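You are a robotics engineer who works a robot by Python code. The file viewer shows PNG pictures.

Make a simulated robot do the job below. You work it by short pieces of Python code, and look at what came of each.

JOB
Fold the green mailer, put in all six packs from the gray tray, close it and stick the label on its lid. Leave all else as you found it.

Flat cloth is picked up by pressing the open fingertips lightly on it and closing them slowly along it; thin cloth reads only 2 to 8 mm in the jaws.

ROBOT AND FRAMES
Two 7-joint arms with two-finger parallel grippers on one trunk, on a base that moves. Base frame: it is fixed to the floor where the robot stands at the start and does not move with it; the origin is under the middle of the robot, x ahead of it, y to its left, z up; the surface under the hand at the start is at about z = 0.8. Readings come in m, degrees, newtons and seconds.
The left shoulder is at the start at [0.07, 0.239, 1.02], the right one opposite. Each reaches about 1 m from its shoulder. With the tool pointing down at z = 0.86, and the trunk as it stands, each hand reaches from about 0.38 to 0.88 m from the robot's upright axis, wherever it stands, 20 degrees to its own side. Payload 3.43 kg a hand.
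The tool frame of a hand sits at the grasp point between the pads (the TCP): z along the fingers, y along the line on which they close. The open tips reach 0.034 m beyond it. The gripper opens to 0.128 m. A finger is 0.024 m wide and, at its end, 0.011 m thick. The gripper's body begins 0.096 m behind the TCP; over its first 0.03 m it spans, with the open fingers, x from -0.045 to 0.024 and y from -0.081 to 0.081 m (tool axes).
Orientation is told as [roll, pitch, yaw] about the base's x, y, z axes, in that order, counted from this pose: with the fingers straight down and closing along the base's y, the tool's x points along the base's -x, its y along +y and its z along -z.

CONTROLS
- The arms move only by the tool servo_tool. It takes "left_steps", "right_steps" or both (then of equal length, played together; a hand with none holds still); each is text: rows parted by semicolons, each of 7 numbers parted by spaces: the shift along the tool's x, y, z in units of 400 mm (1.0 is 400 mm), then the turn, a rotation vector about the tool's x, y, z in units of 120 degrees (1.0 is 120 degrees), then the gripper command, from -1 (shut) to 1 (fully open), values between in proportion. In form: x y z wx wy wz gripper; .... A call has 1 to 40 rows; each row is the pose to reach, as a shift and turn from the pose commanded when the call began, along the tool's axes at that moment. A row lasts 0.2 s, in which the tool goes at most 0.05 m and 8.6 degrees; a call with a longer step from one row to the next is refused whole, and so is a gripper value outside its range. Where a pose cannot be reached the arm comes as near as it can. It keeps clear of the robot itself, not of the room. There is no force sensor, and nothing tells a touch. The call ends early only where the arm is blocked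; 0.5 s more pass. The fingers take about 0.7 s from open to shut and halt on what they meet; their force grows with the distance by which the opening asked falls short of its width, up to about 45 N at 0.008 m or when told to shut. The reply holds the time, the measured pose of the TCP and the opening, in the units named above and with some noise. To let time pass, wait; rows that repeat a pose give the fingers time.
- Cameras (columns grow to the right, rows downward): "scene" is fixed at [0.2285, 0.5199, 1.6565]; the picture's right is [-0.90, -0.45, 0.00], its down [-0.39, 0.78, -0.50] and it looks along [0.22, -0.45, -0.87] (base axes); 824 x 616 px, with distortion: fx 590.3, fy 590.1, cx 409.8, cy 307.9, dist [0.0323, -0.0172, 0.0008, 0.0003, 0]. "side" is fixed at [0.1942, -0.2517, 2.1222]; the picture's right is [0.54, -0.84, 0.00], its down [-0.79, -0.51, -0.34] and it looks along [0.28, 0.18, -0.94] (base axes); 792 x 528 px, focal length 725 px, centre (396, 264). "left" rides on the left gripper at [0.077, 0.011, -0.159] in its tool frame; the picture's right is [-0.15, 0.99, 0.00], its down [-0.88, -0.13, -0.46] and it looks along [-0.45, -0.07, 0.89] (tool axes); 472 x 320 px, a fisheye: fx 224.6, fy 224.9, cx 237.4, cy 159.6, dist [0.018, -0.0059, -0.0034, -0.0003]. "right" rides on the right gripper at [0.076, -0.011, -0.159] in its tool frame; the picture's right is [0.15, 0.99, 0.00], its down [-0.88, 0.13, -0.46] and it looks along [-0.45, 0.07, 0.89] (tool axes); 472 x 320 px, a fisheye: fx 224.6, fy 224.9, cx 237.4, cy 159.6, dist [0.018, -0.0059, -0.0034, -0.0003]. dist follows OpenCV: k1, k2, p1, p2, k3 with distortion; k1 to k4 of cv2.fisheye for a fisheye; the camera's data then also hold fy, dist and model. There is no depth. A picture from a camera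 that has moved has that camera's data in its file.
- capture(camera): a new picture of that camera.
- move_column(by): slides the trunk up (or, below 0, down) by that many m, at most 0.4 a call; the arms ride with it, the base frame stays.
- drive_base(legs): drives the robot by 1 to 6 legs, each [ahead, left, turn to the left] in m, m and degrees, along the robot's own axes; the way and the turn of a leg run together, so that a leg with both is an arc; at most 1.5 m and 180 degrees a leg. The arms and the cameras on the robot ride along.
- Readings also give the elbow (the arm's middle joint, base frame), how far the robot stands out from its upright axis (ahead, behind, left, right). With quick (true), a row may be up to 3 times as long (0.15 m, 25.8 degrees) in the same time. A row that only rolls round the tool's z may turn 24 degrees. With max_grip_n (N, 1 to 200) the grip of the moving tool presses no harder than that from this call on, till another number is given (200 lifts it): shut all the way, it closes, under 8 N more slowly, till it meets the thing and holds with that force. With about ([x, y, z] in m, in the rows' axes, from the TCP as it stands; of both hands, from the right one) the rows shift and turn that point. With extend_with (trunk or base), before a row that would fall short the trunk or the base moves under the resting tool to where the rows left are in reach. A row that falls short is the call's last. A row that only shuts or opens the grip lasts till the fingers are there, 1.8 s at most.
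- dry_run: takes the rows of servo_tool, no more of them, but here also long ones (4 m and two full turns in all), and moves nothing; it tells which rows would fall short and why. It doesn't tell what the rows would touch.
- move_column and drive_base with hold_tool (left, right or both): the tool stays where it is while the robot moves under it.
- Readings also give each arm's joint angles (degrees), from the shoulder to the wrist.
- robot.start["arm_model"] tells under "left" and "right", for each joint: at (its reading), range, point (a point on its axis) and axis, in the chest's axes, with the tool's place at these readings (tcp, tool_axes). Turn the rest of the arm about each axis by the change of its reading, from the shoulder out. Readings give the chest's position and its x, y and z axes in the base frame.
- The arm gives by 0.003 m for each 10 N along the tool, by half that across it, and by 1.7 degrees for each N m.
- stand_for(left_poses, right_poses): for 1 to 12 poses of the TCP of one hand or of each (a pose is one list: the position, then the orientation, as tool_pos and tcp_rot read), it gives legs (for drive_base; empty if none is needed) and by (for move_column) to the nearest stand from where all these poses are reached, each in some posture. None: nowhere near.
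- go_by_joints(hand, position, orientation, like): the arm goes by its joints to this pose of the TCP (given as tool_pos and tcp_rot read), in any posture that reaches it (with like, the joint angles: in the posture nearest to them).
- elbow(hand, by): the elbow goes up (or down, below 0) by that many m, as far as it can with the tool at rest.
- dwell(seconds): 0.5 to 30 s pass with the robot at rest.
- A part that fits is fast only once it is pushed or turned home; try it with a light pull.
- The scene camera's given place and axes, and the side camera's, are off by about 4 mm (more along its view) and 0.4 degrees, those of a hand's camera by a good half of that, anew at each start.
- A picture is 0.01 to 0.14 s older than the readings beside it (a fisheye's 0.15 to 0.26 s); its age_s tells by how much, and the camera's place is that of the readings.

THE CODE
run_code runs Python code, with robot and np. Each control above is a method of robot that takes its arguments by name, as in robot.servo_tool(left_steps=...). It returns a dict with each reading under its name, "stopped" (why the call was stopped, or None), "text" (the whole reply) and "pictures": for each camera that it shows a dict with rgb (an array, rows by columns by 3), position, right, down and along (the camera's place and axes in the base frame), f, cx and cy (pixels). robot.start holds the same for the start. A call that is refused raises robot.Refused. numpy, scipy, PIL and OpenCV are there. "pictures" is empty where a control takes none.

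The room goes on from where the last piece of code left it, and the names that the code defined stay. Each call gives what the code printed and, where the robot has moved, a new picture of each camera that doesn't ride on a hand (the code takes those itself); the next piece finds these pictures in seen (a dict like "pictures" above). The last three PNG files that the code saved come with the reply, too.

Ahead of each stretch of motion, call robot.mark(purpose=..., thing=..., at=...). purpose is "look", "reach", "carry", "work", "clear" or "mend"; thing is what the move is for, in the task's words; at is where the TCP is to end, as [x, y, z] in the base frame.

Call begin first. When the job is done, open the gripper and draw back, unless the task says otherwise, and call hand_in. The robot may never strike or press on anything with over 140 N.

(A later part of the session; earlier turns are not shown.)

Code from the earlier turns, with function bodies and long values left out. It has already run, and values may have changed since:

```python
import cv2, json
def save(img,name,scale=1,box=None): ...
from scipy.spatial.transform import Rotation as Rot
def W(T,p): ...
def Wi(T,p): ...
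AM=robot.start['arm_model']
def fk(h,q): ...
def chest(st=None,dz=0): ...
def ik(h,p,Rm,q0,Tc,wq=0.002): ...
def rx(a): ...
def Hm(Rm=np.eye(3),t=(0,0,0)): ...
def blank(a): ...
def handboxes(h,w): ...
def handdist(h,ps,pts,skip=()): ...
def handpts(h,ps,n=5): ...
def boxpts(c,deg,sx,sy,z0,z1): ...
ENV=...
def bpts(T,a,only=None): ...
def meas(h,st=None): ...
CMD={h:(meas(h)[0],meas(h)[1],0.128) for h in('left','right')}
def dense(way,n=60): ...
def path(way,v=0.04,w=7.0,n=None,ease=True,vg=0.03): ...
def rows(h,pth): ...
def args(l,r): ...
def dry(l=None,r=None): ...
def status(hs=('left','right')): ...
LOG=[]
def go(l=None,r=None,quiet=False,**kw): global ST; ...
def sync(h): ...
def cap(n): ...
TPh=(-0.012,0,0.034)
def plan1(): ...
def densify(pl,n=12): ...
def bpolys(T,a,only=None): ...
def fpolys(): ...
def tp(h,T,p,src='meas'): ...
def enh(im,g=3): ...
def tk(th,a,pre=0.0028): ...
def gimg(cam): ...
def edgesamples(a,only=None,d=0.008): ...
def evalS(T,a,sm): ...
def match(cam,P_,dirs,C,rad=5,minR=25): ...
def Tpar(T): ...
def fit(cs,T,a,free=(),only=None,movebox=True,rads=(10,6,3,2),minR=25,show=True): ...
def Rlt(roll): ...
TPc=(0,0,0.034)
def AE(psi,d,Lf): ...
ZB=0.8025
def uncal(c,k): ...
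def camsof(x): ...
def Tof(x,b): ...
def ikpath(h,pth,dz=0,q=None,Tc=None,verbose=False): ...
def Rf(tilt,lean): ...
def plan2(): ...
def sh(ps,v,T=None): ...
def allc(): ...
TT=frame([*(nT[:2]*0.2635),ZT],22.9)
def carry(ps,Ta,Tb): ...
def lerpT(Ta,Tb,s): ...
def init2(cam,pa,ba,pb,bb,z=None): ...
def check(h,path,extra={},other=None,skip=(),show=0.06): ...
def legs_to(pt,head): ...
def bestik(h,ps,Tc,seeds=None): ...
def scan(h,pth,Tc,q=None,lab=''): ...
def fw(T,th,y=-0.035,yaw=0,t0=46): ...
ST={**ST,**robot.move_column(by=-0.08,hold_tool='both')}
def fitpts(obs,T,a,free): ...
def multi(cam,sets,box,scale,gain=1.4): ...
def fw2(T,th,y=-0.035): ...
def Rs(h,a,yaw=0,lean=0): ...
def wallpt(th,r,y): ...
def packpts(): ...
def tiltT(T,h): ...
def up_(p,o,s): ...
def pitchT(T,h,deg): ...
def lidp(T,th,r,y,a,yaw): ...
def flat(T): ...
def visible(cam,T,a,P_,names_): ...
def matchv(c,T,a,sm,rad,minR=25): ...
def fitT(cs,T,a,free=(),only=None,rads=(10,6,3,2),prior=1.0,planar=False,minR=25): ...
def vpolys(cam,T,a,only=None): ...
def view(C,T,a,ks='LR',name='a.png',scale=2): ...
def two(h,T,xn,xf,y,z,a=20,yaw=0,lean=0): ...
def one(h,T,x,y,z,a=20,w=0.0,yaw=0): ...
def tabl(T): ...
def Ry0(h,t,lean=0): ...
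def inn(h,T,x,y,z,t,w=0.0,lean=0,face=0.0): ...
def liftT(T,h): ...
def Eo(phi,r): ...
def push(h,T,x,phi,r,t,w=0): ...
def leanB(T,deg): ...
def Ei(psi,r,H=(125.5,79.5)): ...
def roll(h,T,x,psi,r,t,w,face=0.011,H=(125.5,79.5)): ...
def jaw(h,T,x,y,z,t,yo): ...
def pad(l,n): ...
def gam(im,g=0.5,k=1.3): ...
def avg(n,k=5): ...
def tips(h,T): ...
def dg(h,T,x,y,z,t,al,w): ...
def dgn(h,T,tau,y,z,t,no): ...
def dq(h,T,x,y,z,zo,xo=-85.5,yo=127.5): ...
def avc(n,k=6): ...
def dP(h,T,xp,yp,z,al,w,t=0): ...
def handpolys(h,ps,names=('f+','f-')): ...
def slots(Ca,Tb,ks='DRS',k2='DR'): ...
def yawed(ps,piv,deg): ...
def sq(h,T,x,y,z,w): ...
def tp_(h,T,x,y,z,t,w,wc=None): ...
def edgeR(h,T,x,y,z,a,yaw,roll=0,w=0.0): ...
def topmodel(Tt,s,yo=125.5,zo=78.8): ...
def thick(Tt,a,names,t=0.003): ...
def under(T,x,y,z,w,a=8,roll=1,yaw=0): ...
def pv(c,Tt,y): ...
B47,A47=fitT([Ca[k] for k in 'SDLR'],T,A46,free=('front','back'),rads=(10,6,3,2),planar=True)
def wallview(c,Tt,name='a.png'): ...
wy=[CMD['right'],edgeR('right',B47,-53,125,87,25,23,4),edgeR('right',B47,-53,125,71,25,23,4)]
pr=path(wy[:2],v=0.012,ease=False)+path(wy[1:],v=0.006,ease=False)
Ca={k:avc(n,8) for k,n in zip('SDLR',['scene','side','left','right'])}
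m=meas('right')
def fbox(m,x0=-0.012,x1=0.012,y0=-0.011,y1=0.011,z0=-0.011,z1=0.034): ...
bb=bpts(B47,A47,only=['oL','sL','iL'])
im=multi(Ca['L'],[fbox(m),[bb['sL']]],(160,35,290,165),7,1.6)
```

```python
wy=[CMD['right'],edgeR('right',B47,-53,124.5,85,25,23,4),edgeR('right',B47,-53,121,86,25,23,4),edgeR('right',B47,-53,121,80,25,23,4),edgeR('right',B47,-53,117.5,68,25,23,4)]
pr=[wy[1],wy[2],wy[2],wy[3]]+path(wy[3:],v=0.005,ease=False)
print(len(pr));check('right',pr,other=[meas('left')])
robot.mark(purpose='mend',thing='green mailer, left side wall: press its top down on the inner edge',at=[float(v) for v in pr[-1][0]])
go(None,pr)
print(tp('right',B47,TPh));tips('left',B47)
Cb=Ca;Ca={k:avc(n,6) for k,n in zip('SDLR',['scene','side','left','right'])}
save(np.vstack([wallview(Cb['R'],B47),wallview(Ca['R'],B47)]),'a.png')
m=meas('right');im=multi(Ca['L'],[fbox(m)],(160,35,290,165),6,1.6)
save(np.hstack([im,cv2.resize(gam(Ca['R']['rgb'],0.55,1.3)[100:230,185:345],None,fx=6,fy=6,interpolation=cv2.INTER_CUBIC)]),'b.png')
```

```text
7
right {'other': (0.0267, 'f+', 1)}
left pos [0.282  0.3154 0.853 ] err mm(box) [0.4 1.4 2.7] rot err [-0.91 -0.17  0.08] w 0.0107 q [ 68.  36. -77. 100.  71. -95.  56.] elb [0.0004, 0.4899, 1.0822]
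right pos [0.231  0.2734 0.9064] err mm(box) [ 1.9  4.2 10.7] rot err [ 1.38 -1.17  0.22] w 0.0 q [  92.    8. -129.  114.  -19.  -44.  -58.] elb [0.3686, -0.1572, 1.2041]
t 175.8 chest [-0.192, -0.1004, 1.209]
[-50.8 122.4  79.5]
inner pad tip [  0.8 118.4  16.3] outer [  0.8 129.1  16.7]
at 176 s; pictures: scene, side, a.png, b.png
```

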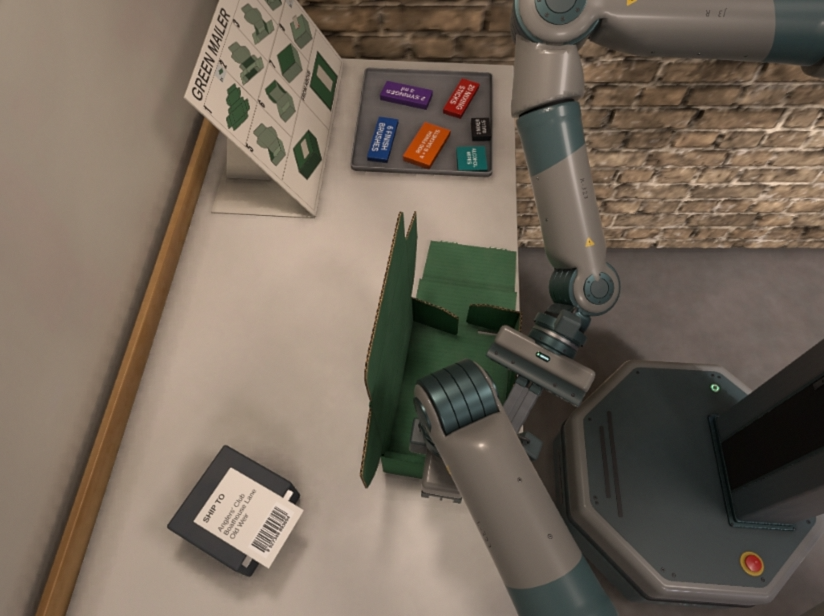

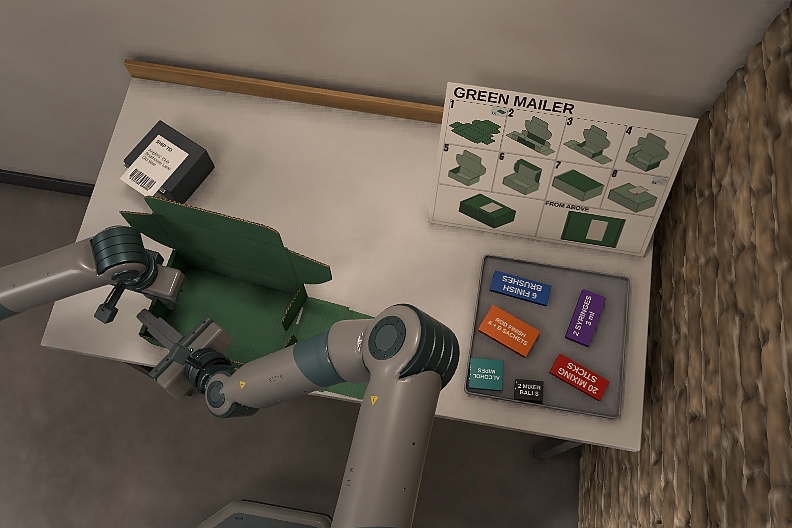

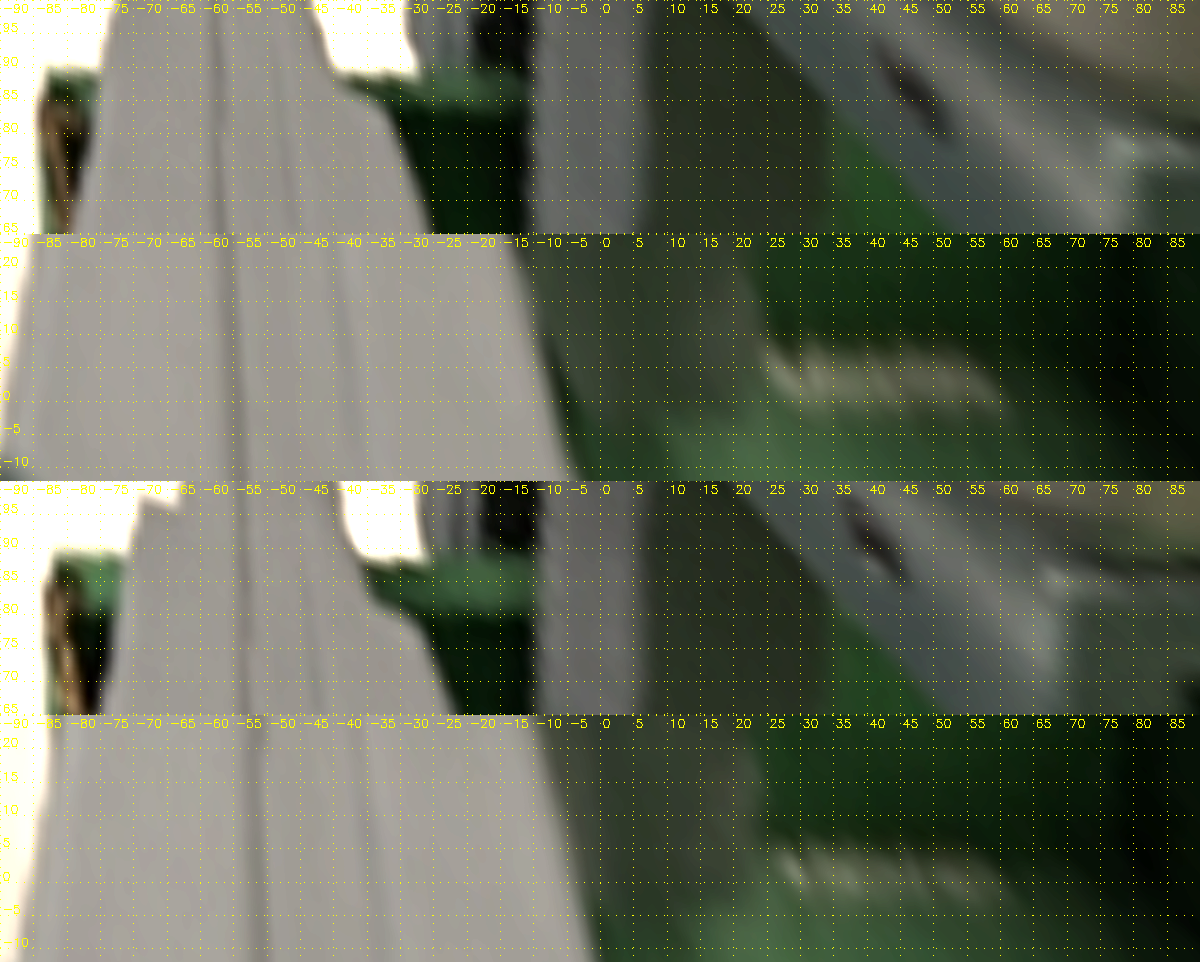

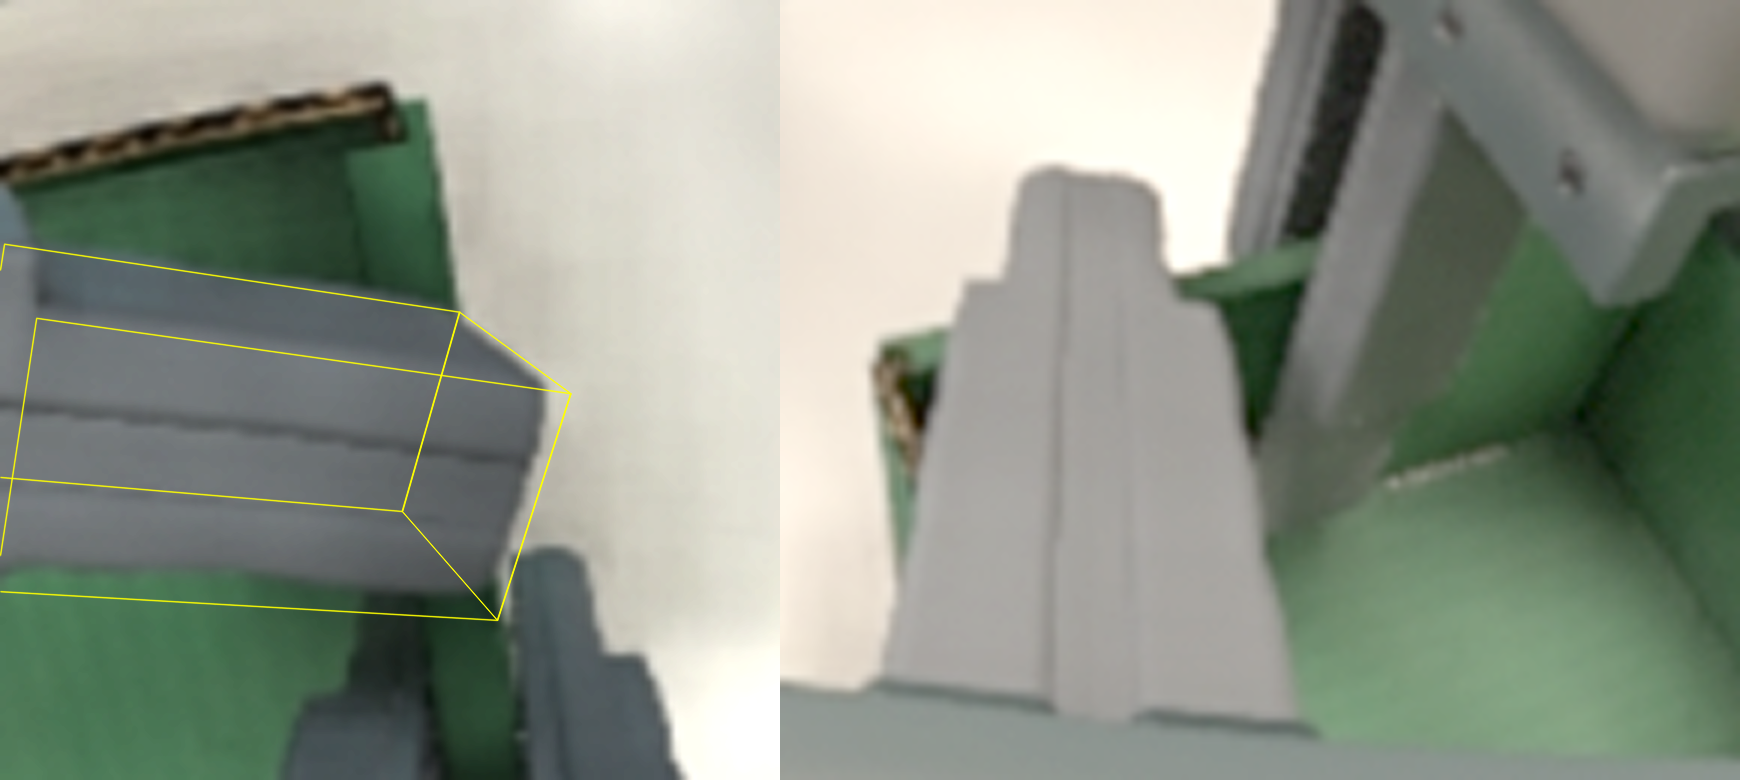

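```python
c=CMD['left'];p1=(c[0]+B47[:3,1]*0.0015,c[1],0.004)
robot.mark(purpose='work',thing='green mailer, left inner wall: press it out against the ears',at=[float(v) for v in p1[0]])
go([p1,p1],None)
print(tp('right',B47,TPh));tips('left',B47)
Cb=Ca;Ca={k:avc(n,6) for k,n in zip('SDLR',['scene','side','left','right'])}
save(np.vstack([wallview(Cb['R'],B47),wallview(Ca['R'],B47)]),'a.png')
m=meas('right');im=multi(Ca['L'],[fbox(m)],(160,35,290,165),6,1.6)
save(np.hstack([im,cv2.resize(gam(Ca['R']['rgb'],0.55,1.3)[100:230,185:345],None,fx=6,fy=6,interpolation=cv2.INTER_CUBIC)]),'b.png')
```

```text
left pos [0.282  0.3154 0.8531] err mm(box) [ 0.3 -0.1  2.8] rot err [-1.81 -0.14 -0.22] w 0.0091 q [ 68.  37. -76. 100.  72. -94.  55.] elb [-0.0056, 0.4899, 1.0816]
right pos [0.231  0.2734 0.9064] err mm(box) [ 1.9  4.2 10.7] rot err [ 1.4  -1.14  0.11] w 0.0 q [  92.    8. -129.  114.  -18.  -44.  -58.] elb [0.3686, -0.1572, 1.2041]
t 176.2 chest [-0.1924, -0.1009, 1.2085]
[-50.8 122.4  79.5]
inner pad tip [  0.8 118.7  16.5] outer [  0.8 127.8  16.7]
at 176 s; pictures: scene, side, a.png, b.png
```

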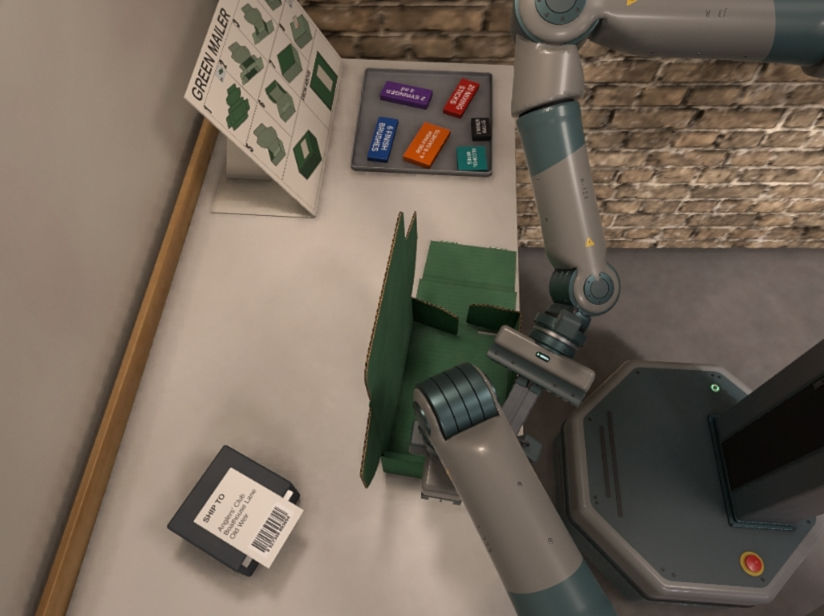

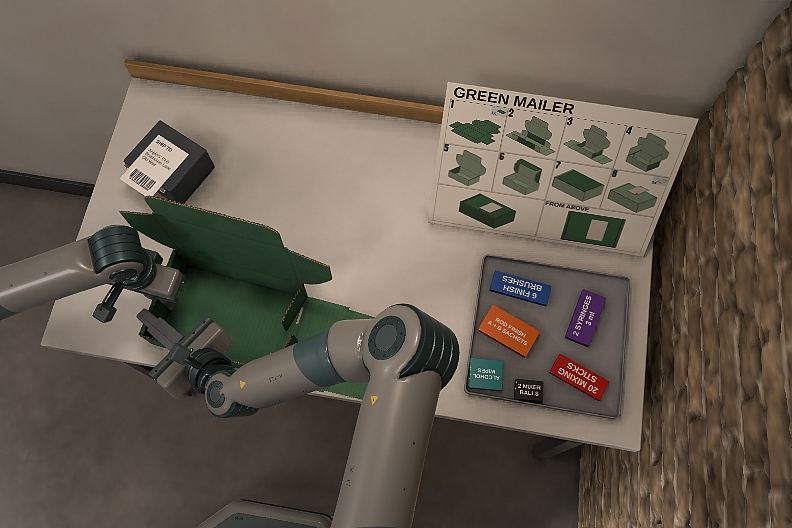

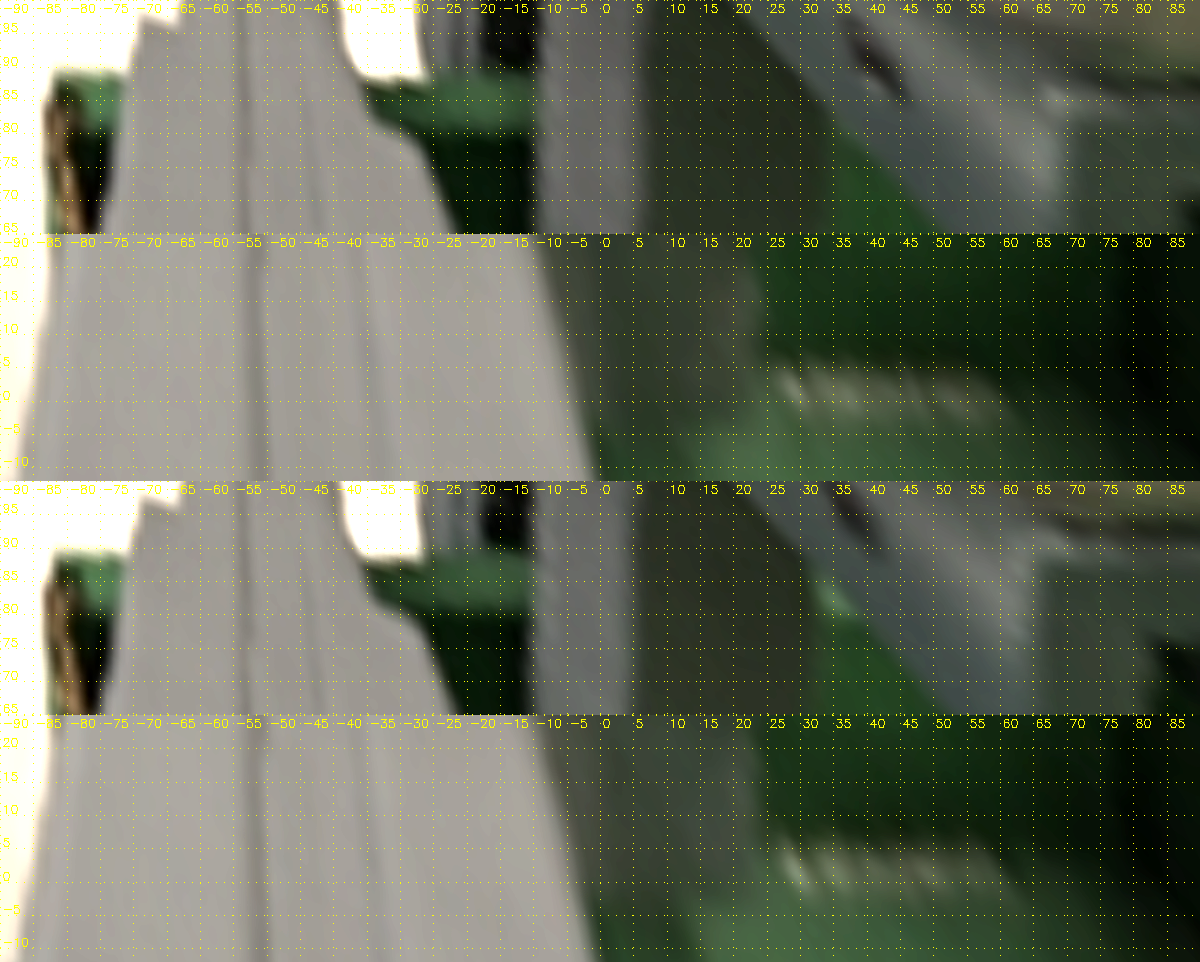

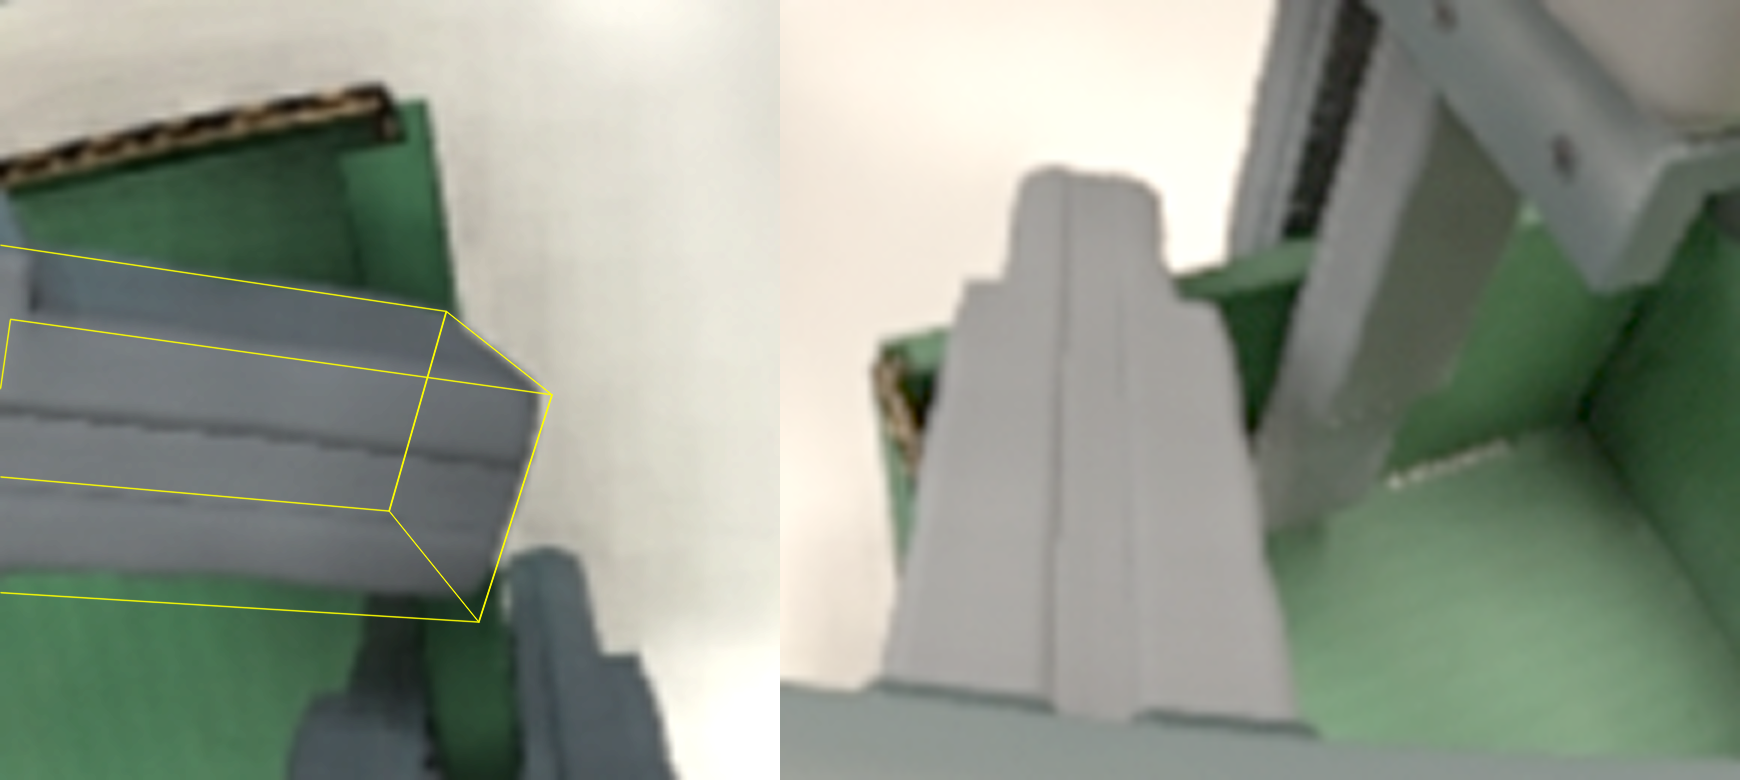

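```python
print(len(LOG))
for i,(c,r) in enumerate(LOG):
    if i>=len(LOG)-32:
        ps=c['left'];Rb=B47[:3,:3].T@ps[1];z=Rb[:,2]
        print(i,round(r['t'],1),'L tip',np.round(Wi(B47,ps[0]+ps[1]@np.array([0,0,0.034]))*1000),'t',round(np.degrees(np.arctan2(-z[1],-z[2]))),'w',round(ps[2]*1000,1),np.round(r['left_joint angles']))
```

```text
77
45 115.5 L tip [  9. 101.  88.] t 17 w 68.0 [ 58.  38. -50. 101.  79. -98.  51.]
46 117.5 L tip [ 1. 89. 53.] t 0 w 48.0 [  68.   34.  -66.  102.   75. -101.   60.]
47 119.6 L tip [ 3. 93. 88.] t 8 w 67.7 [ 69.  38. -66. 103.  80. -96.  58.]
48 120.8 L tip [ 1. 92. 70.] t 8 w 63.6 [ 67.  38. -66. 103.  80. -94.  58.]
49 123.6 L tip [-85.  87.  81.] t 11 w 90.0 [ 58.  48. -61. 130.  68. -91. 116.]
50 125.3 L tip [-69.  80.  70.] t 5 w 73.9 [ 62.  41. -64. 122.  72. -98. 116.]
51 128.2 L tip [-75.  82.  83.] t 19 w 68.9 [ 54.  51. -58. 130.  67. -81. 108.]
52 130.1 L tip [-72.  75.  70.] t 11 w 63.7 [ 60.  44. -64. 124.  71. -92. 106.]
53 131.9 L tip [-76.  87.  34.] t 0 w 40.9 [  63.   38.  -70.  117.   72. -101.  119.]
54 133.2 L tip [-81.  93.  33.] t 0 w 25.4 [  62.   39.  -70.  118.   72. -101.  121.]
55 134.5 L tip [-77. 101.  30.] t 0 w 18.0 [ 63.  40. -71. 117.  71. -99. 107.]
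56 137.2 L tip [  1. 108.  26.] t 0 w 18.0 [ 68.  36. -75. 101.  73. -94.  55.]
57 138.7 L tip [  2. 110.  22.] t 0 w 0.0 [ 68.  36. -75. 101.  73. -95.  55.]
58 139.7 L tip [  2. 108.  24.] t 0 w 24.0 [ 68.  36. -75. 101.  73. -95.  56.]
59 141.4 L tip [  2. 112.   6.] t -4 w 10.3 [ 68.  35. -77. 100.  70. -95.  57.]
60 142.3 L tip [  1. 109.  15.] t -1 w 24.0 [ 68.  35. -76. 100.  72. -95.  56.]
61 147.3 L tip [  1. 109.  14.] t 0 w 0.0 [ 67.  36. -75. 100.  72. -94.  56.]
62 149.7 L tip [  1. 109.  14.] t 0 w 0.0 [ 67.  36. -75. 100.  72. -94.  56.]
63 151.0 L tip [  1. 109.  14.] t 0 w 0.0 [ 67.  36. -75. 100.  72. -94.  56.]
64 154.1 L tip [  1. 109.  14.] t 0 w 0.0 [ 67.  36. -75. 101.  72. -94.  56.]
65 155.5 L tip [ -0. 111.  14.] t -3 w 10.5 [ 68.  35. -76. 100.  71. -96.  57.]
66 157.3 L tip [ -0. 111.  14.] t -3 w 0.0 [ 67.  36. -75. 100.  72. -94.  56.]
67 159.4 L tip [  0. 108.  17.] t 0 w 30.0 [ 67.  36. -75. 101.  72. -94.  56.]
68 161.8 L tip [ -1. 120.  14.] t -3 w 4.3 [ 67.  36. -75. 101.  72. -95.  56.]
69 165.6 L tip [ -0. 115.  18.] t 0 w 21.0 [ 68.  37. -76. 101.  73. -94.  56.]
70 167.0 L tip [ -0. 115.  18.] t 0 w 21.0 [ 68.  37. -76. 101.  73. -94.  56.]
71 167.8 L tip [ -0. 115.  18.] t 0 w 21.0 [ 68.  37. -76. 101.  73. -94.  56.]
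72 169.3 L tip [  0. 123.  14.] t -3 w 9.3 [ 68.  36. -77. 100.  72. -95.  56.]
73 172.2 L tip [  0. 123.  14.] t -3 w 9.3 [ 68.  37. -76. 101.  72. -95.  56.]
74 173.4 L tip [  0. 123.  14.] t -3 w 9.3 [ 68.  37. -77. 100.  72. -95.  55.]
75 175.8 L tip [  0. 123.  14.] t -3 w 9.3 [ 68.  36. -77. 100.  71. -95.  56.]
76 176.2 L tip [  0. 124.  14.] t -3 w 4.0 [ 68.  37. -76. 100.  72. -94.  55.]
at 176 s; pictures: none, as the robot has not moved
```

```python
for i,(c,r) in enumerate(LOG):
    if 32<=i<=45:
        ps=c['left'];Rb=B47[:3,:3].T@ps[1];z=Rb[:,2]
        print(i,round(r['t'],1),'L tip',np.round(Wi(B47,ps[0]+ps[1]@np.array([0,0,0.034]))*1000),'t',round(np.degrees(np.arctan2(-z[1],-z[2]))),'w',round(ps[2]*1000,1),np.round(r['left_joint angles']))
B48,A48=fitT([Ca[k] for k in 'SDLR'],B47,{**A47,'sL':90,'iL':90,'oL':90},free=('front','back','feR','beR','oR','lid'),planar=True);B48[2,3]=ZB
print(tabl(B48),tabl(B47),Wi(TT,np.array([*ST['robot x, y, heading'][:2],0.8])))
save(np.hstack([multi(Ca['S'],[vpolys(Ca['S'],B48,A48)],(340,195,560,495),3),multi(Ca['D'],[vpolys(Ca['D'],B48,A48)],(110,150,410,450),3)]),'a.png')
print(AM['right']['range'])
```

```text
32 88.0 L tip [ 55. 162.  40.] t 70 w 0.0 [ 46.  38. -39.  54. 122. -90.  85.]
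33 89.2 L tip [ 72. 184.  40.] t 70 w 0.0 [ 50.  35. -40.  46. 120. -93.  82.]
34 91.6 L tip [  2. 137.  40.] t 70 w 0.0 [ 38.  43. -38.  72. 123. -82.  91.]
35 93.4 L tip [11. 49. 40.] t 70 w 0.0 [ 38.  39. -42.  80. 119. -72.  98.]
36 95.8 L tip [-187.  186.   27.] t 70 w 58.0 [  9.  64. -29.  98. 134. -71.  82.]
37 97.7 L tip [-133.  144.   33.] t 70 w 70.0 [ 19.  58. -34.  96. 129. -70.  90.]
38 99.3 L tip [-117.   52.   42.] t 70 w 22.0 [ 24.  52. -38. 103. 122. -65.  99.]
39 100.6 L tip [-134.  101.   42.] t 70 w 63.0 [ 20.  56. -36. 102. 126. -66.  95.]
40 101.8 L tip [-137.   73.   41.] t 70 w 80.0 [ 20.  55. -37. 106. 124. -62.  98.]
41 103.2 L tip [-119.   48.   41.] t 70 w 21.0 [ 23.  51. -39. 105. 121. -61. 101.]
42 108.1 L tip [ 38. 303.  22.] t 62 w 0.0 [  50.   39.  -29.   38.  107. -103.  -14.]
43 110.5 L tip [ 47. 254.  14.] t 62 w 0.0 [ 46.  38. -28.  48. 107. -98.  -8.]
44 113.1 L tip [ 29. 144. 125.] t 50 w 0.0 [ 47.  43. -32.  87. 102. -88.  28.]
45 115.5 L tip [  9. 101.  88.] t 17 w 68.0 [ 58.  38. -50. 101.  79. -98.  51.]
fitT [ 0.2  2.3 -0.   0.6 -0.   0. ] {'front': 89.1, 'back': 88.9, 'feR': 86.5, 'beR': 100.3, 'oR': 2.4, 'lid': -0.8} [165, 169, 61, 17] 0.44
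(array([107. ,  62.7,   2.2]), -5.5) (array([106.6,  60.4,   2.2]), -5.5) [-0.4837 -0.0216 -0.0003]
[[-66.0, 170.0], [-23.0, 147.0], [-147.0, 147.0], [2.0, 144.0], [-164.0, 164.0], [-115.0, 115.0], [-172.0, 172.0]]
at 176 s; pictures: a.png
```

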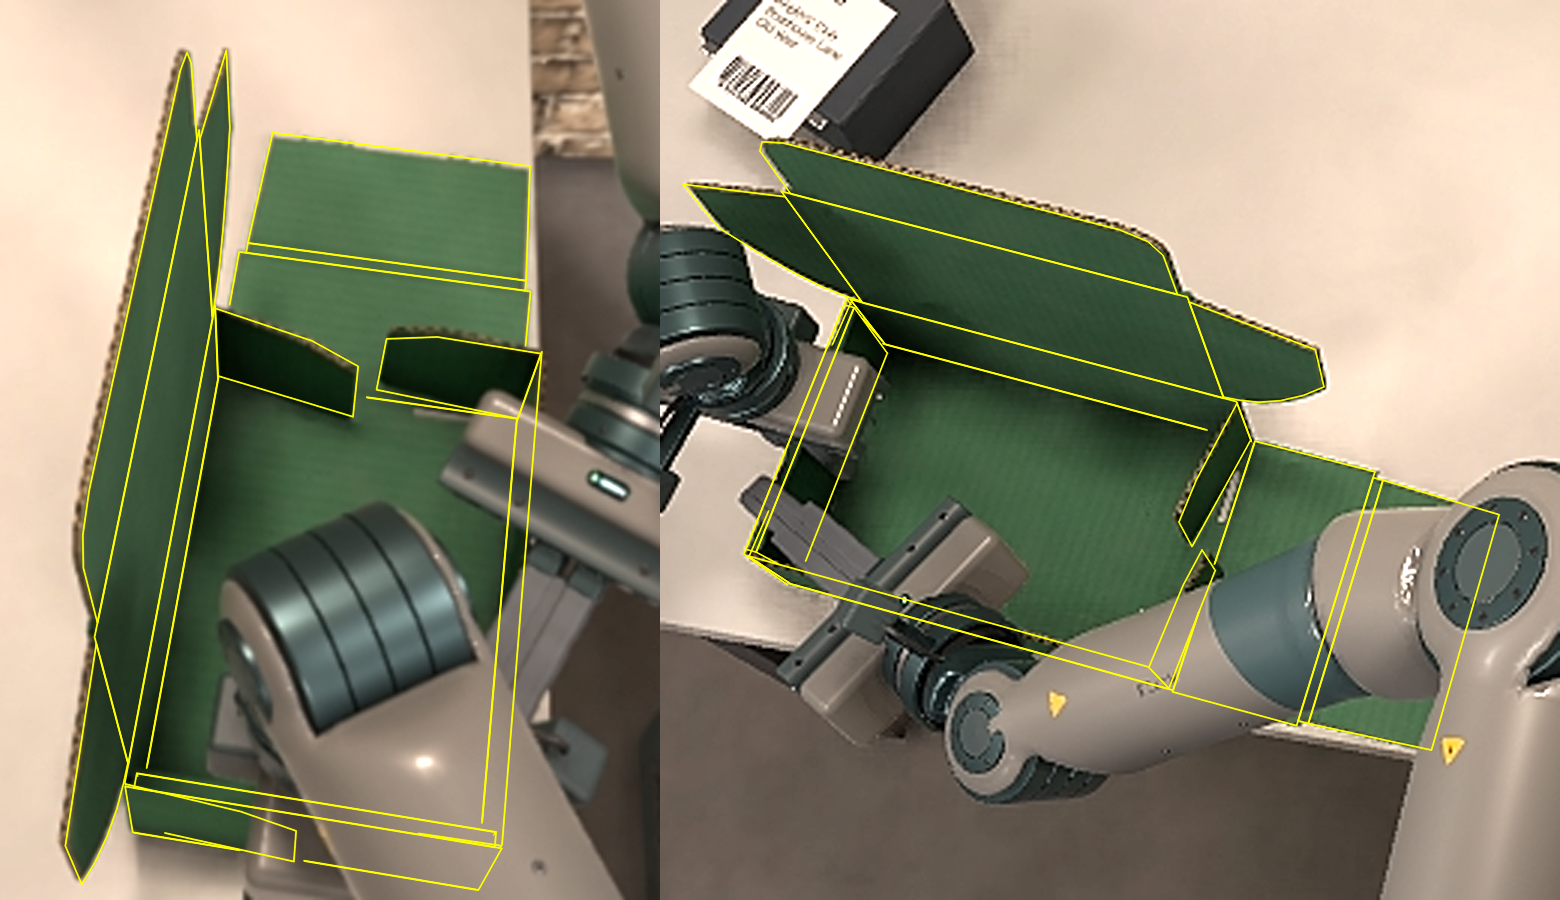

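```python
A48.update(oR=0,lid=0)
def rollT(T,th): return T@Hm(np.eye(3),(0,0.127,-0.0022))@Hm(rx(-th))@Hm(np.eye(3),(0,-0.127,0.0022))
L0=CMD['left'];mL=meas('left')
# left pose without its preload: turned back about the finger tips
tipw=L0[0]+L0[1]@np.array([0,0,0.034]);Rn=B48[:3,:3]@rx(-1.8)@B48[:3,:3].T@L0[1]
Ln=(tipw-Rn@np.array([0,0,0.034]),Rn,0.004)
Lr=carry(Ln,B48,rollT(B48,6.4))
wR=[CMD['right'],edgeR('right',B47,-53,119,92,25,23,4),edgeR('right',B48,-52,60,112,26,20,0),edgeR('right',B48,-35,-100,125,28,10,30*0),inn('right',B48,0,255,95,62,0,face=0.011),inn('right',B48,5,312,50,62,0,face=0.011),inn('right',B48,5,300,23,62,0,face=0.011),inn('right',B48,5,268,22,62,0,face=0.011)]
for w_ in wR: print(np.round(np.degrees(Rot.from_matrix(wR[-1][1].T@w_[1]).as_rotvec())))
```

```text
[-20. -14. 103.]
[-20. -14. 103.]
[-16. -13.  98.]
[-7. -7. 94.]
[0. 0. 0.]
[0. 0. 0.]
[0. 0. 0.]
[0. 0. 0.]
at 176 s; pictures: none, as the robot has not moved
```

```python
from scipy.spatial.transform import Slerp
def blend(pa,pb,T,pts,fr,ws=None,tpt=TPc):
    "way points: tip positions pts (mm, frame T) with orientation a fraction fr of the way from pa to pb"
    S=Slerp([0,1],Rot.from_matrix([pa[1],pb[1]]));out=[]
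    for i,(p_,f_) in enumerate(zip(pts,fr)):
        R_=S(f_).as_matrix();out.append((W(T,np.array(p_,float)/1000)-R_@np.array(tpt,float),R_,(pa[2]+(pb[2]-pa[2])*f_) if ws is None else ws[i]/1000))
    return out
e0=edgeR('right',B47,-53,118,93,25,23,4);e1=inn('right',B48,5,302,24,62,0,face=0.011);e2=inn('right',B48,5,268,22,62,0,face=0.011)
wR=[CMD['right'],e0]+blend(e0,e1,B48,[(-48,70,125),(-35,-70,140),(-15,-210,118),(0,-300,70)],[0.1,0.4,0.7,0.93])+[e1]
pr=path(wR,v=0.045,w=8)
n=len(pr);print(n)
pl=[L0]*3+path([L0,Lr],n=7);pl=pad(pl,n)
for th in (0,6.4):
    check('right',pr[1:] if th==0 else pr[6:],bpts(rollT(B48,th),A48),other=pl,show=0.03)
check('left',pl,bpts(rollT(B48,6.4),A48,only=['lid','flL','tuck']),show=0.03)
print(robot.dry_run(**args(pl,pr))['text'])
q=ikpath('right',pr)
```

```text
16
right {'table': (0.006, '', 14), 'tray': (-0.0077, 'body', 14), 'iR': (0.0236, 'f-', 14), 'other': (0.011, 'f+', 1)}
right {'table': (0.006, '', 9), 'tray': (-0.0077, 'body', 9), 'feR': (0.0219, 'f-', 1), 'iR': (0.0165, 'f+', 8)}
left {'table': (0.0153, '', 0)}
every row is in reach
right dz 0 err 0.46 margins [ 63.  31.   1.  20.   1.  72. 102.] elbow zmin 1.204 last q [  94.   52. -144.   91. -163.  -43.  -46.]
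at 176 s; pictures: scene, side
```

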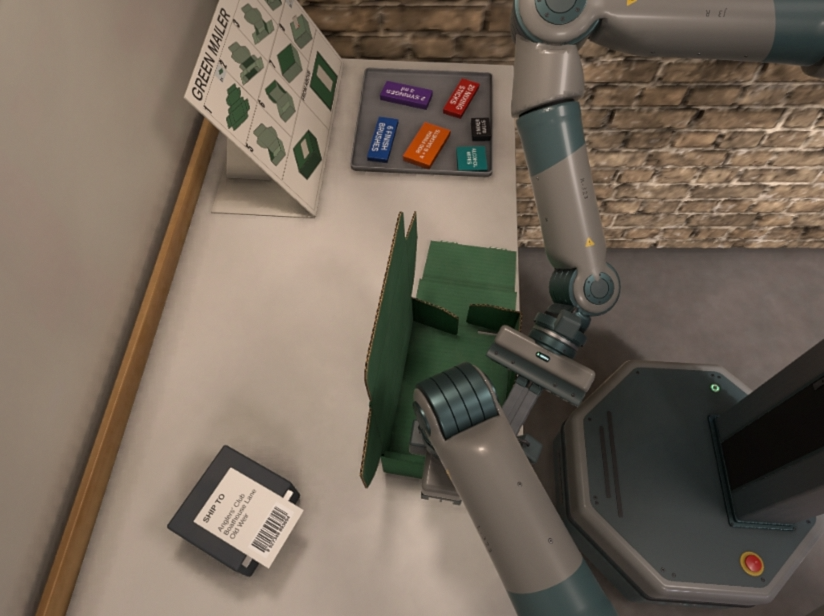

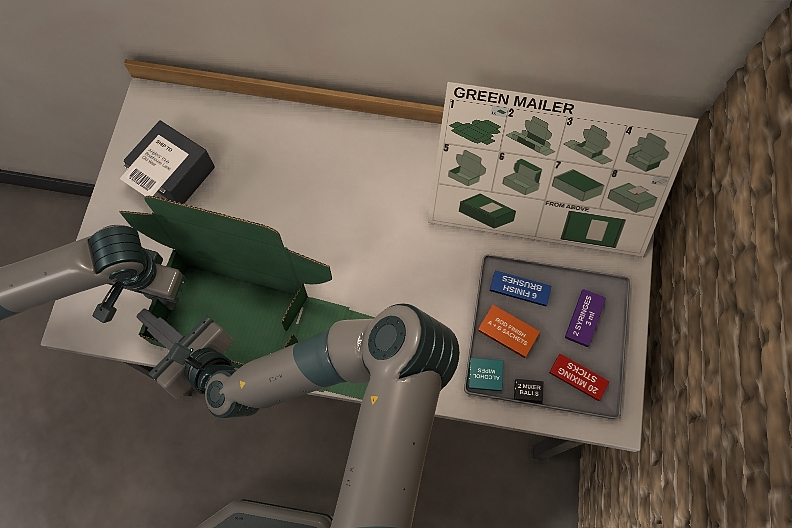

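```python
print({k:(np.round(Wi(TT,v).min(0)*1000),np.round(Wi(TT,v).max(0)*1000)) for k,v in ENV.items()})
tE=52
e1=inn('right',B48,5,300,24,tE,0,face=0.011);e2=inn('right',B48,5,268,22,tE,0,face=0.011)
wR=[CMD['right'],e0]+blend(e0,e1,B48,[(-48,70,125),(-35,-70,140),(-15,-210,118),(0,-300,70)],[0.1,0.4,0.7,0.93])+[e1]
pr=path(wR,v=0.045,w=8);n=len(pr);print(n)
check('right',pr[6:],bpts(rollT(B48,6.4),A48),other=pl,show=0.03)
def raiseR(T,x=5):
    return [push('right',T,x,ph,136,t) for ph,t in((20,52),(35,52),(50,52),(65,51),(80,50),(90,48))]
def rollR(T,x=5,h='right'):
    return [roll(h,T,x,20,57,44,0),roll(h,T,x,42,57,36,10,face=0.011),roll(h,T,x,62,57,27,42,face=0.006),jaw(h,T,x,68,98,20,138),jaw(h,T,x,65,86,17,136),jaw(h,T,x,69,65,11,132),jaw(h,T,x,79.5,47,5,131),jaw(h,T,x,94,33,1,131),jaw(h,T,x,108,24,-2,131),jaw(h,T,x,114,20,-3,131)]
seq=[e1,e2]+raiseR(B48)+rollR(B48)
q=np.array(ST['right_joint angles'])
for ps in pr[::3]+seq:
    q,er=bestik('right',ps,chest(),q);w=ps[2]/2
    print(np.round(q).astype(int),round(er,1),'in',np.round(Wi(B48,ps[0]+ps[1]@np.array([0,w,0.034]))*1000),'out',np.round(Wi(B48,ps[0]+ps[1]@np.array([0,-w,0.034]))*1000),np.round(Wi(TT,W(chest(),fk('right',q)[2][3])),2))
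```

```text
{'card': (array([ 367., -695.,   -6.]), array([ 519., -271.,  260.])), 'disp': (array([311., 159.,  -4.]), array([491., 333.,  68.])), 'label': (array([295., 204.,  68.]), array([432., 321.,  70.])), 'tray': (array([  48., -668.,   15.]), array([ 318., -385.,   21.]))}
16
right {'table': (0.0089, '', 9), 'tray': (0.0172, 'body', 9), 'feR': (0.0224, 'f-', 1), 'iR': (0.0144, 'f+', 8)}
[  72   18 -101  115    7  -41 -105] 0.0 in [-50. 120. 103.] out [-50. 120. 103.] [-0.02 -0.36  0.27]
[  84   33 -111  122    3  -25 -117] 0.0 in [-44.  19. 134.] out [-44.  19. 134.] [-0.04 -0.46  0.36]
[  96   43 -125  122  -31   -6 -104] 0.0 in [-34. -81. 140.] out [-34. -81. 140.] [-0.08 -0.53  0.43]
[  60   58  -75  115  -70   35 -100] 0.0 in [ -19. -182.  125.] out [ -19. -182.  125.] [-0.19 -0.6   0.29]
[  34   55  -37  106  -72   63 -132] 0.0 in [  -6. -277.   93.] out [  -6. -277.   93.] [-0.25 -0.6   0.21]
[  28   50  -31   97  -78   71 -155] 0.0 in [   5. -307.   15.] out [   5. -307.   15.] [-0.25 -0.57  0.17]
[  28   51  -33   97  -78   70 -155] 0.0 in [   5. -307.   15.] out [   5. -307.   15.] [-0.25 -0.58  0.17]
[  31   50  -38   98  -79   66 -152] 0.0 in [   5. -275.   13.] out [   5. -275.   13.] [-0.24 -0.57  0.17]
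[  34   50  -40  100  -79   65 -148] 0.0 in [   5. -261.   35.] out [   5. -261.   35.] [-0.23 -0.57  0.18]
[  39   51  -44  103  -78   64 -143] 0.0 in [   5. -245.   67.] out [   5. -245.   67.] [-0.21 -0.58  0.2 ]
[  44   51  -48  106  -78   62 -138] 0.0 in [   5. -222.   94.] out [   5. -222.   94.] [-0.2  -0.57  0.22]
[  52   50  -55  108  -80   59 -132] 0.0 in [   5. -193.  113.] out [   5. -193.  113.] [-0.17 -0.57  0.24]
[  58   48  -62  109  -82   57 -127] 0.0 in [   5. -159.  125.] out [   5. -159.  125.] [-0.14 -0.55  0.26]
[  63   46  -67  109  -84   55 -122] 0.0 in [   5. -136.  128.] out [   5. -136.  128.] [-0.12 -0.54  0.27]
[  68   43  -73  109  -86   56 -116] 0.0 in [   5. -117.  126.] out [   5. -117.  126.] [-0.1  -0.52  0.29]
[  75   39  -80  108  -90   59 -109] 0.0 in [  5. -98. 117.] out [   5. -107.  112.] [-0.07 -0.5   0.32]
[  80   34  -87  106  -92   64 -104] 0.0 in [  5. -82. 106.] out [   5. -119.   87.] [-0.05 -0.47  0.34]
[  83   31  -91  104  -93   67 -101] 0.0 in [  5. -68.  98.] out [   5. -138.   73.] [-0.03 -0.45  0.36]
[  84   29  -93  103  -93   69 -100] 0.0 in [  5. -65.  86.] out [   5. -136.   64.] [-0.02 -0.43  0.37]
[ 85  25 -97 100 -94  72 -98] 0.0 in [  5. -69.  65.] out [   5. -132.   53.] [-0.01 -0.41  0.37]
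[  87   21 -100   98  -94   74  -97] 0.0 in [  5. -79.  47.] out [   5. -131.   42.] [-0.   -0.38  0.38]
[  87   19 -102   96  -94   76  -97] 0.0 in [  5. -94.  33.] out [   5. -131.   32.] [ 0.   -0.37  0.38]
[  87   18 -104   95  -94   78  -96] 0.0 in [   5. -108.   24.] out [   5. -131.   25.] [ 0.   -0.36  0.38]
[  87   18 -104   95  -94   78  -96] 0.0 in [   5. -114.   20.] out [   5. -131.   21.] [ 0.   -0.36  0.38]
at 176 s; pictures: none, as the robot has not moved
```

```python
def steep(ps,deg,T=None):
    "pitch the right hand's fingers further down, about the tips"
    T=B48 if T is None else T;tw=ps[0]+ps[1]@np.array(TPc);R_=T[:3,:3]@rx(-deg)@T[:3,:3].T@ps[1];return (tw-R_@np.array(TPc),R_,ps[2])
for dd in ((6,24,20,6),(8,32,28,8)):
    mid=blend(e0,e1,B48,[(-48,70,118),(-35,-70,122),(-15,-210,108),(0,-300,68)],[0.08,0.38,0.7,0.93])
    wR=[CMD['right'],e0]+[steep(p_,d_) for p_,d_ in zip(mid,dd)]+[e1]
    pr=path(wR,v=0.045,w=8);n=len(pr);print(n,[round(float(np.degrees(np.arcsin(-p_[1][2,2])))) for p_ in pr])
    q=ikpath('right',pr);ikpath('right',path(seq),q=q)
    q=np.array(ST['right_joint angles'])
    for ps in pr[::2]:
        q,er=bestik('right',ps,chest(),q);print(np.round(q).astype(int),end=' ')
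    print()
    d=robot.dry_run(**args(None,pr+seq[1:]));print(d['text'],d.keys())
```

```text
17 [25, 28, 32, 36, 40, 44, 48, 49, 50, 50, 51, 51, 49, 46, 43, 39, 38]
right dz 0 err 4.02 margins [ 50.  31.   1.  21. 116.  71.   1.] elbow zmin 1.113 last q [  66.   62.  -91.   97.  -48.   44. -171.]
right dz 0 err 0.0 margins [70. 36. 25. 35. 81. 52.  4.] elbow zmin 1.111 last q [  99.   13. -122.   95.  -83.   63.  -97.]
[  71   19 -100  115    9  -41 -107] [  83   25 -107  121   19  -38 -120] [  98   26 -120  123   29  -30 -131] [ 114   22 -137  123   26  -17 -132] [ 119   27 -146  122   27   -7 -153] [ 115   36 -146  122   21   -4 -171] [  88   59 -104  113  -71   41 -110] [  42   58  -48  105  -75   64 -137] [  28   51  -33   97  -78   70 -155] 
right hand would fall short: row 10, 11, 12, 13, 14, 15, 16, 17, 18, 19, 20, 21, 22, 23 (row 10: joint 3, 7 at its end (1 is at the shoulder); short by 0.016 m and 4.0 degrees; another posture of the arm reaches the last pose; with extend_with the robot looks for a place from which the rows are in reach) dict_keys(['stopped', 'text', 'right hand would fall short', 'pictures'])
19 [25, 29, 33, 37, 42, 47, 51, 55, 57, 58, 58, 58, 59, 57, 54, 49, 44, 40, 38]
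right dz 0 err 8.08 margins [ 47.  29.   1.  18. 111.  71.   1.] elbow zmin 1.113 last q [  66.   62.  -91.   97.  -48.   44. -171.]
right dz 0 err 0.0 margins [70. 36. 25. 35. 81. 52.  4.] elbow zmin 1.111 last q [  99.   13. -122.   95.  -83.   63.  -97.]
[  72   18 -101  115    7  -41 -105] [  82   23 -106  121   21  -40 -120] [  96   24 -116  122   34  -35 -131] [ 111   20 -130  122   44  -26 -142] [ 123   15 -146  122   37  -11 -143] [ 121   25 -146  125   42  -13 -171] [ 115   34 -146  124   18  -12 -171] [  95   58 -112  113  -72   41 -112] [  48   60  -57  105  -74   60 -138] [  28   51  -33   97  -78   70 -155] 
right hand would fall short: row 11, 12, 13, 14, 15, 16, 17, 18, 19, 20, 21, 22, 23, 24, 25 (row 11: joint 3, 7 at its end (1 is at the shoulder); short by 0.029 m and 7.0 degrees; another posture of the arm reaches the last pose; with extend_with the robot looks for a place from which the rows are in reach) dict_keys(['stopped', 'text', 'right hand would fall short', 'pictures'])
at 176 s; pictures: scene, side
```

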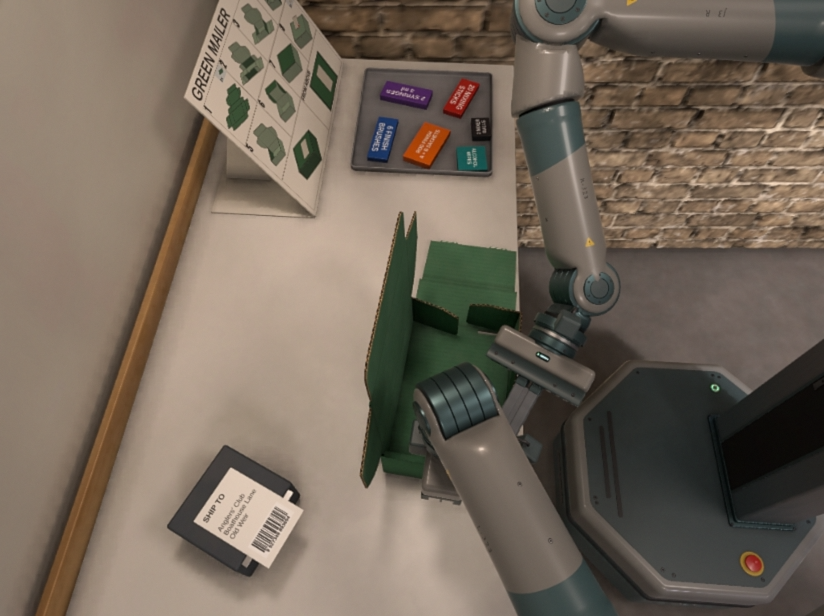

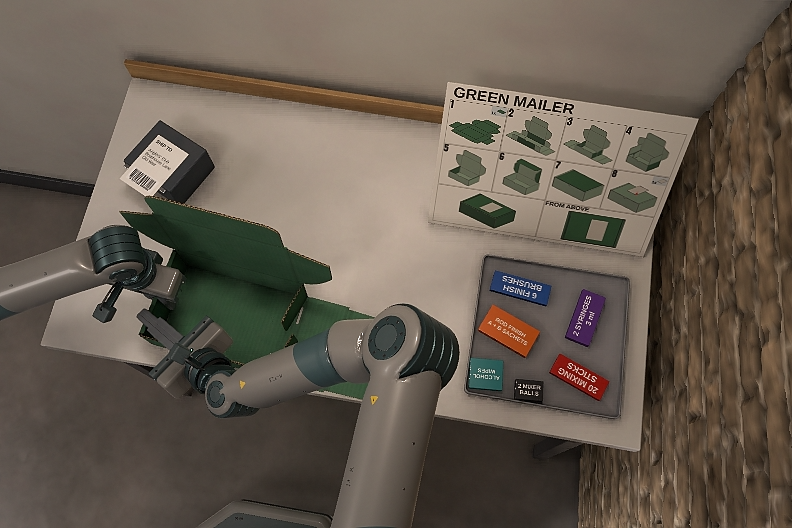

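```python
for dd in ((0,0,0,0),(0,-6,-6,0),(2,6,6,2)):
    mid=blend(e0,e1,B48,[(-48,70,122),(-35,-70,132),(-15,-210,115),(0,-300,68)],[0.1,0.4,0.7,0.93])
    wR=[CMD['right'],e0]+[steep(p_,d_) for p_,d_ in zip(mid,dd)]+[e1]
    pr=path(wR,v=0.045,w=8);n=len(pr)
    d=robot.dry_run(**args(None,pr+seq[1:]));print(dd,n,d['text'])
qa=np.array(ST['right_joint angles']);qa,_,_=ik('right',e0[0],e0[1],qa,chest());print(np.round(qa))
e1h=inn('right',B48,0,290,90,tE,0,face=0.011);qb,er=bestik('right',e1h,chest(),np.array([34,55,-37,106,-72,63,-132.]));print(np.round(qb),er)
def jpath(h,qa,qb,n=16,w=0):
    out=[]
    for s in np.linspace(0,1,n):
        a,b,_=fk(h,qa+(qb-qa)*s);Tc=chest();out.append((W(Tc,a),Tc[:3,:3]@b,w))
    return out
jp=jpath('right',qa,qb)
for ps in jp: print(np.round(Wi(B48,ps[0]+ps[1]@np.array(TPc))*1000),np.round(B48[:3,:3].T@ps[1][:,2],2))
check('right',jp,bpts(B48,A48),other=[meas('left')],show=0.05)
d=robot.dry_run(**args(None,[e0]+jp[1:]+seq));print(d['text'])
```

```text
(0, 0, 0, 0) 16 every row is in reach
(0, -6, -6, 0) 16 every row is in reach
(2, 6, 6, 2) 16 every row is in reach
[  95.    8. -129.  115.  -15.  -43.  -58.]
[  34.   54.  -35.  103.  -75.   69. -147.] 0.0020109928886677822
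[-50. 120. 104.] [ 0.35  0.83 -0.42]
[-73. 141. 125.] [ 0.25  0.9  -0.36]
[-87. 153. 150.] [ 0.17  0.94 -0.29]
[-94. 155. 175.] [ 0.09  0.97 -0.22]
[-95. 149. 197.] [ 0.04  0.99 -0.15]
[-90. 135. 215.] [-0.01  0.99 -0.1 ]
[-82. 114. 226.] [-0.04  1.   -0.07]
[-70.  88. 230.] [-0.06  1.   -0.06]
[-58.  57. 227.] [-0.08  1.   -0.06]
[-44.  21. 217.] [-0.08  0.99 -0.1 ]
[-31. -20. 201.] [-0.08  0.99 -0.15]
[-19. -65. 180.] [-0.07  0.97 -0.22]
[  -9. -115.  156.] [-0.05  0.95 -0.3 ]
[  -2. -170.  130.] [-0.03  0.92 -0.4 ]
[   1. -231.  104.] [-0.01  0.86 -0.51]
[   0. -297.   81.] [ 0.    0.79 -0.62]
right {'front': (0.0246, 'f-', 0), 'lid': (0.039, 'body', 9), 'tuck': (0.0324, 'body', 9), 'feL': (0.0191, 'f-', 0), 'oL': (0.0151, 'f-', 0), 'sL': (0.0138, 'f-', 0), 'iL': (0.0138, 'f-', 0), 'flR': (0.0414, 'body', 11), 'other': (-0.0054, 'f+', 5)}
every row is in reach
at 176 s; pictures: scene, side
```

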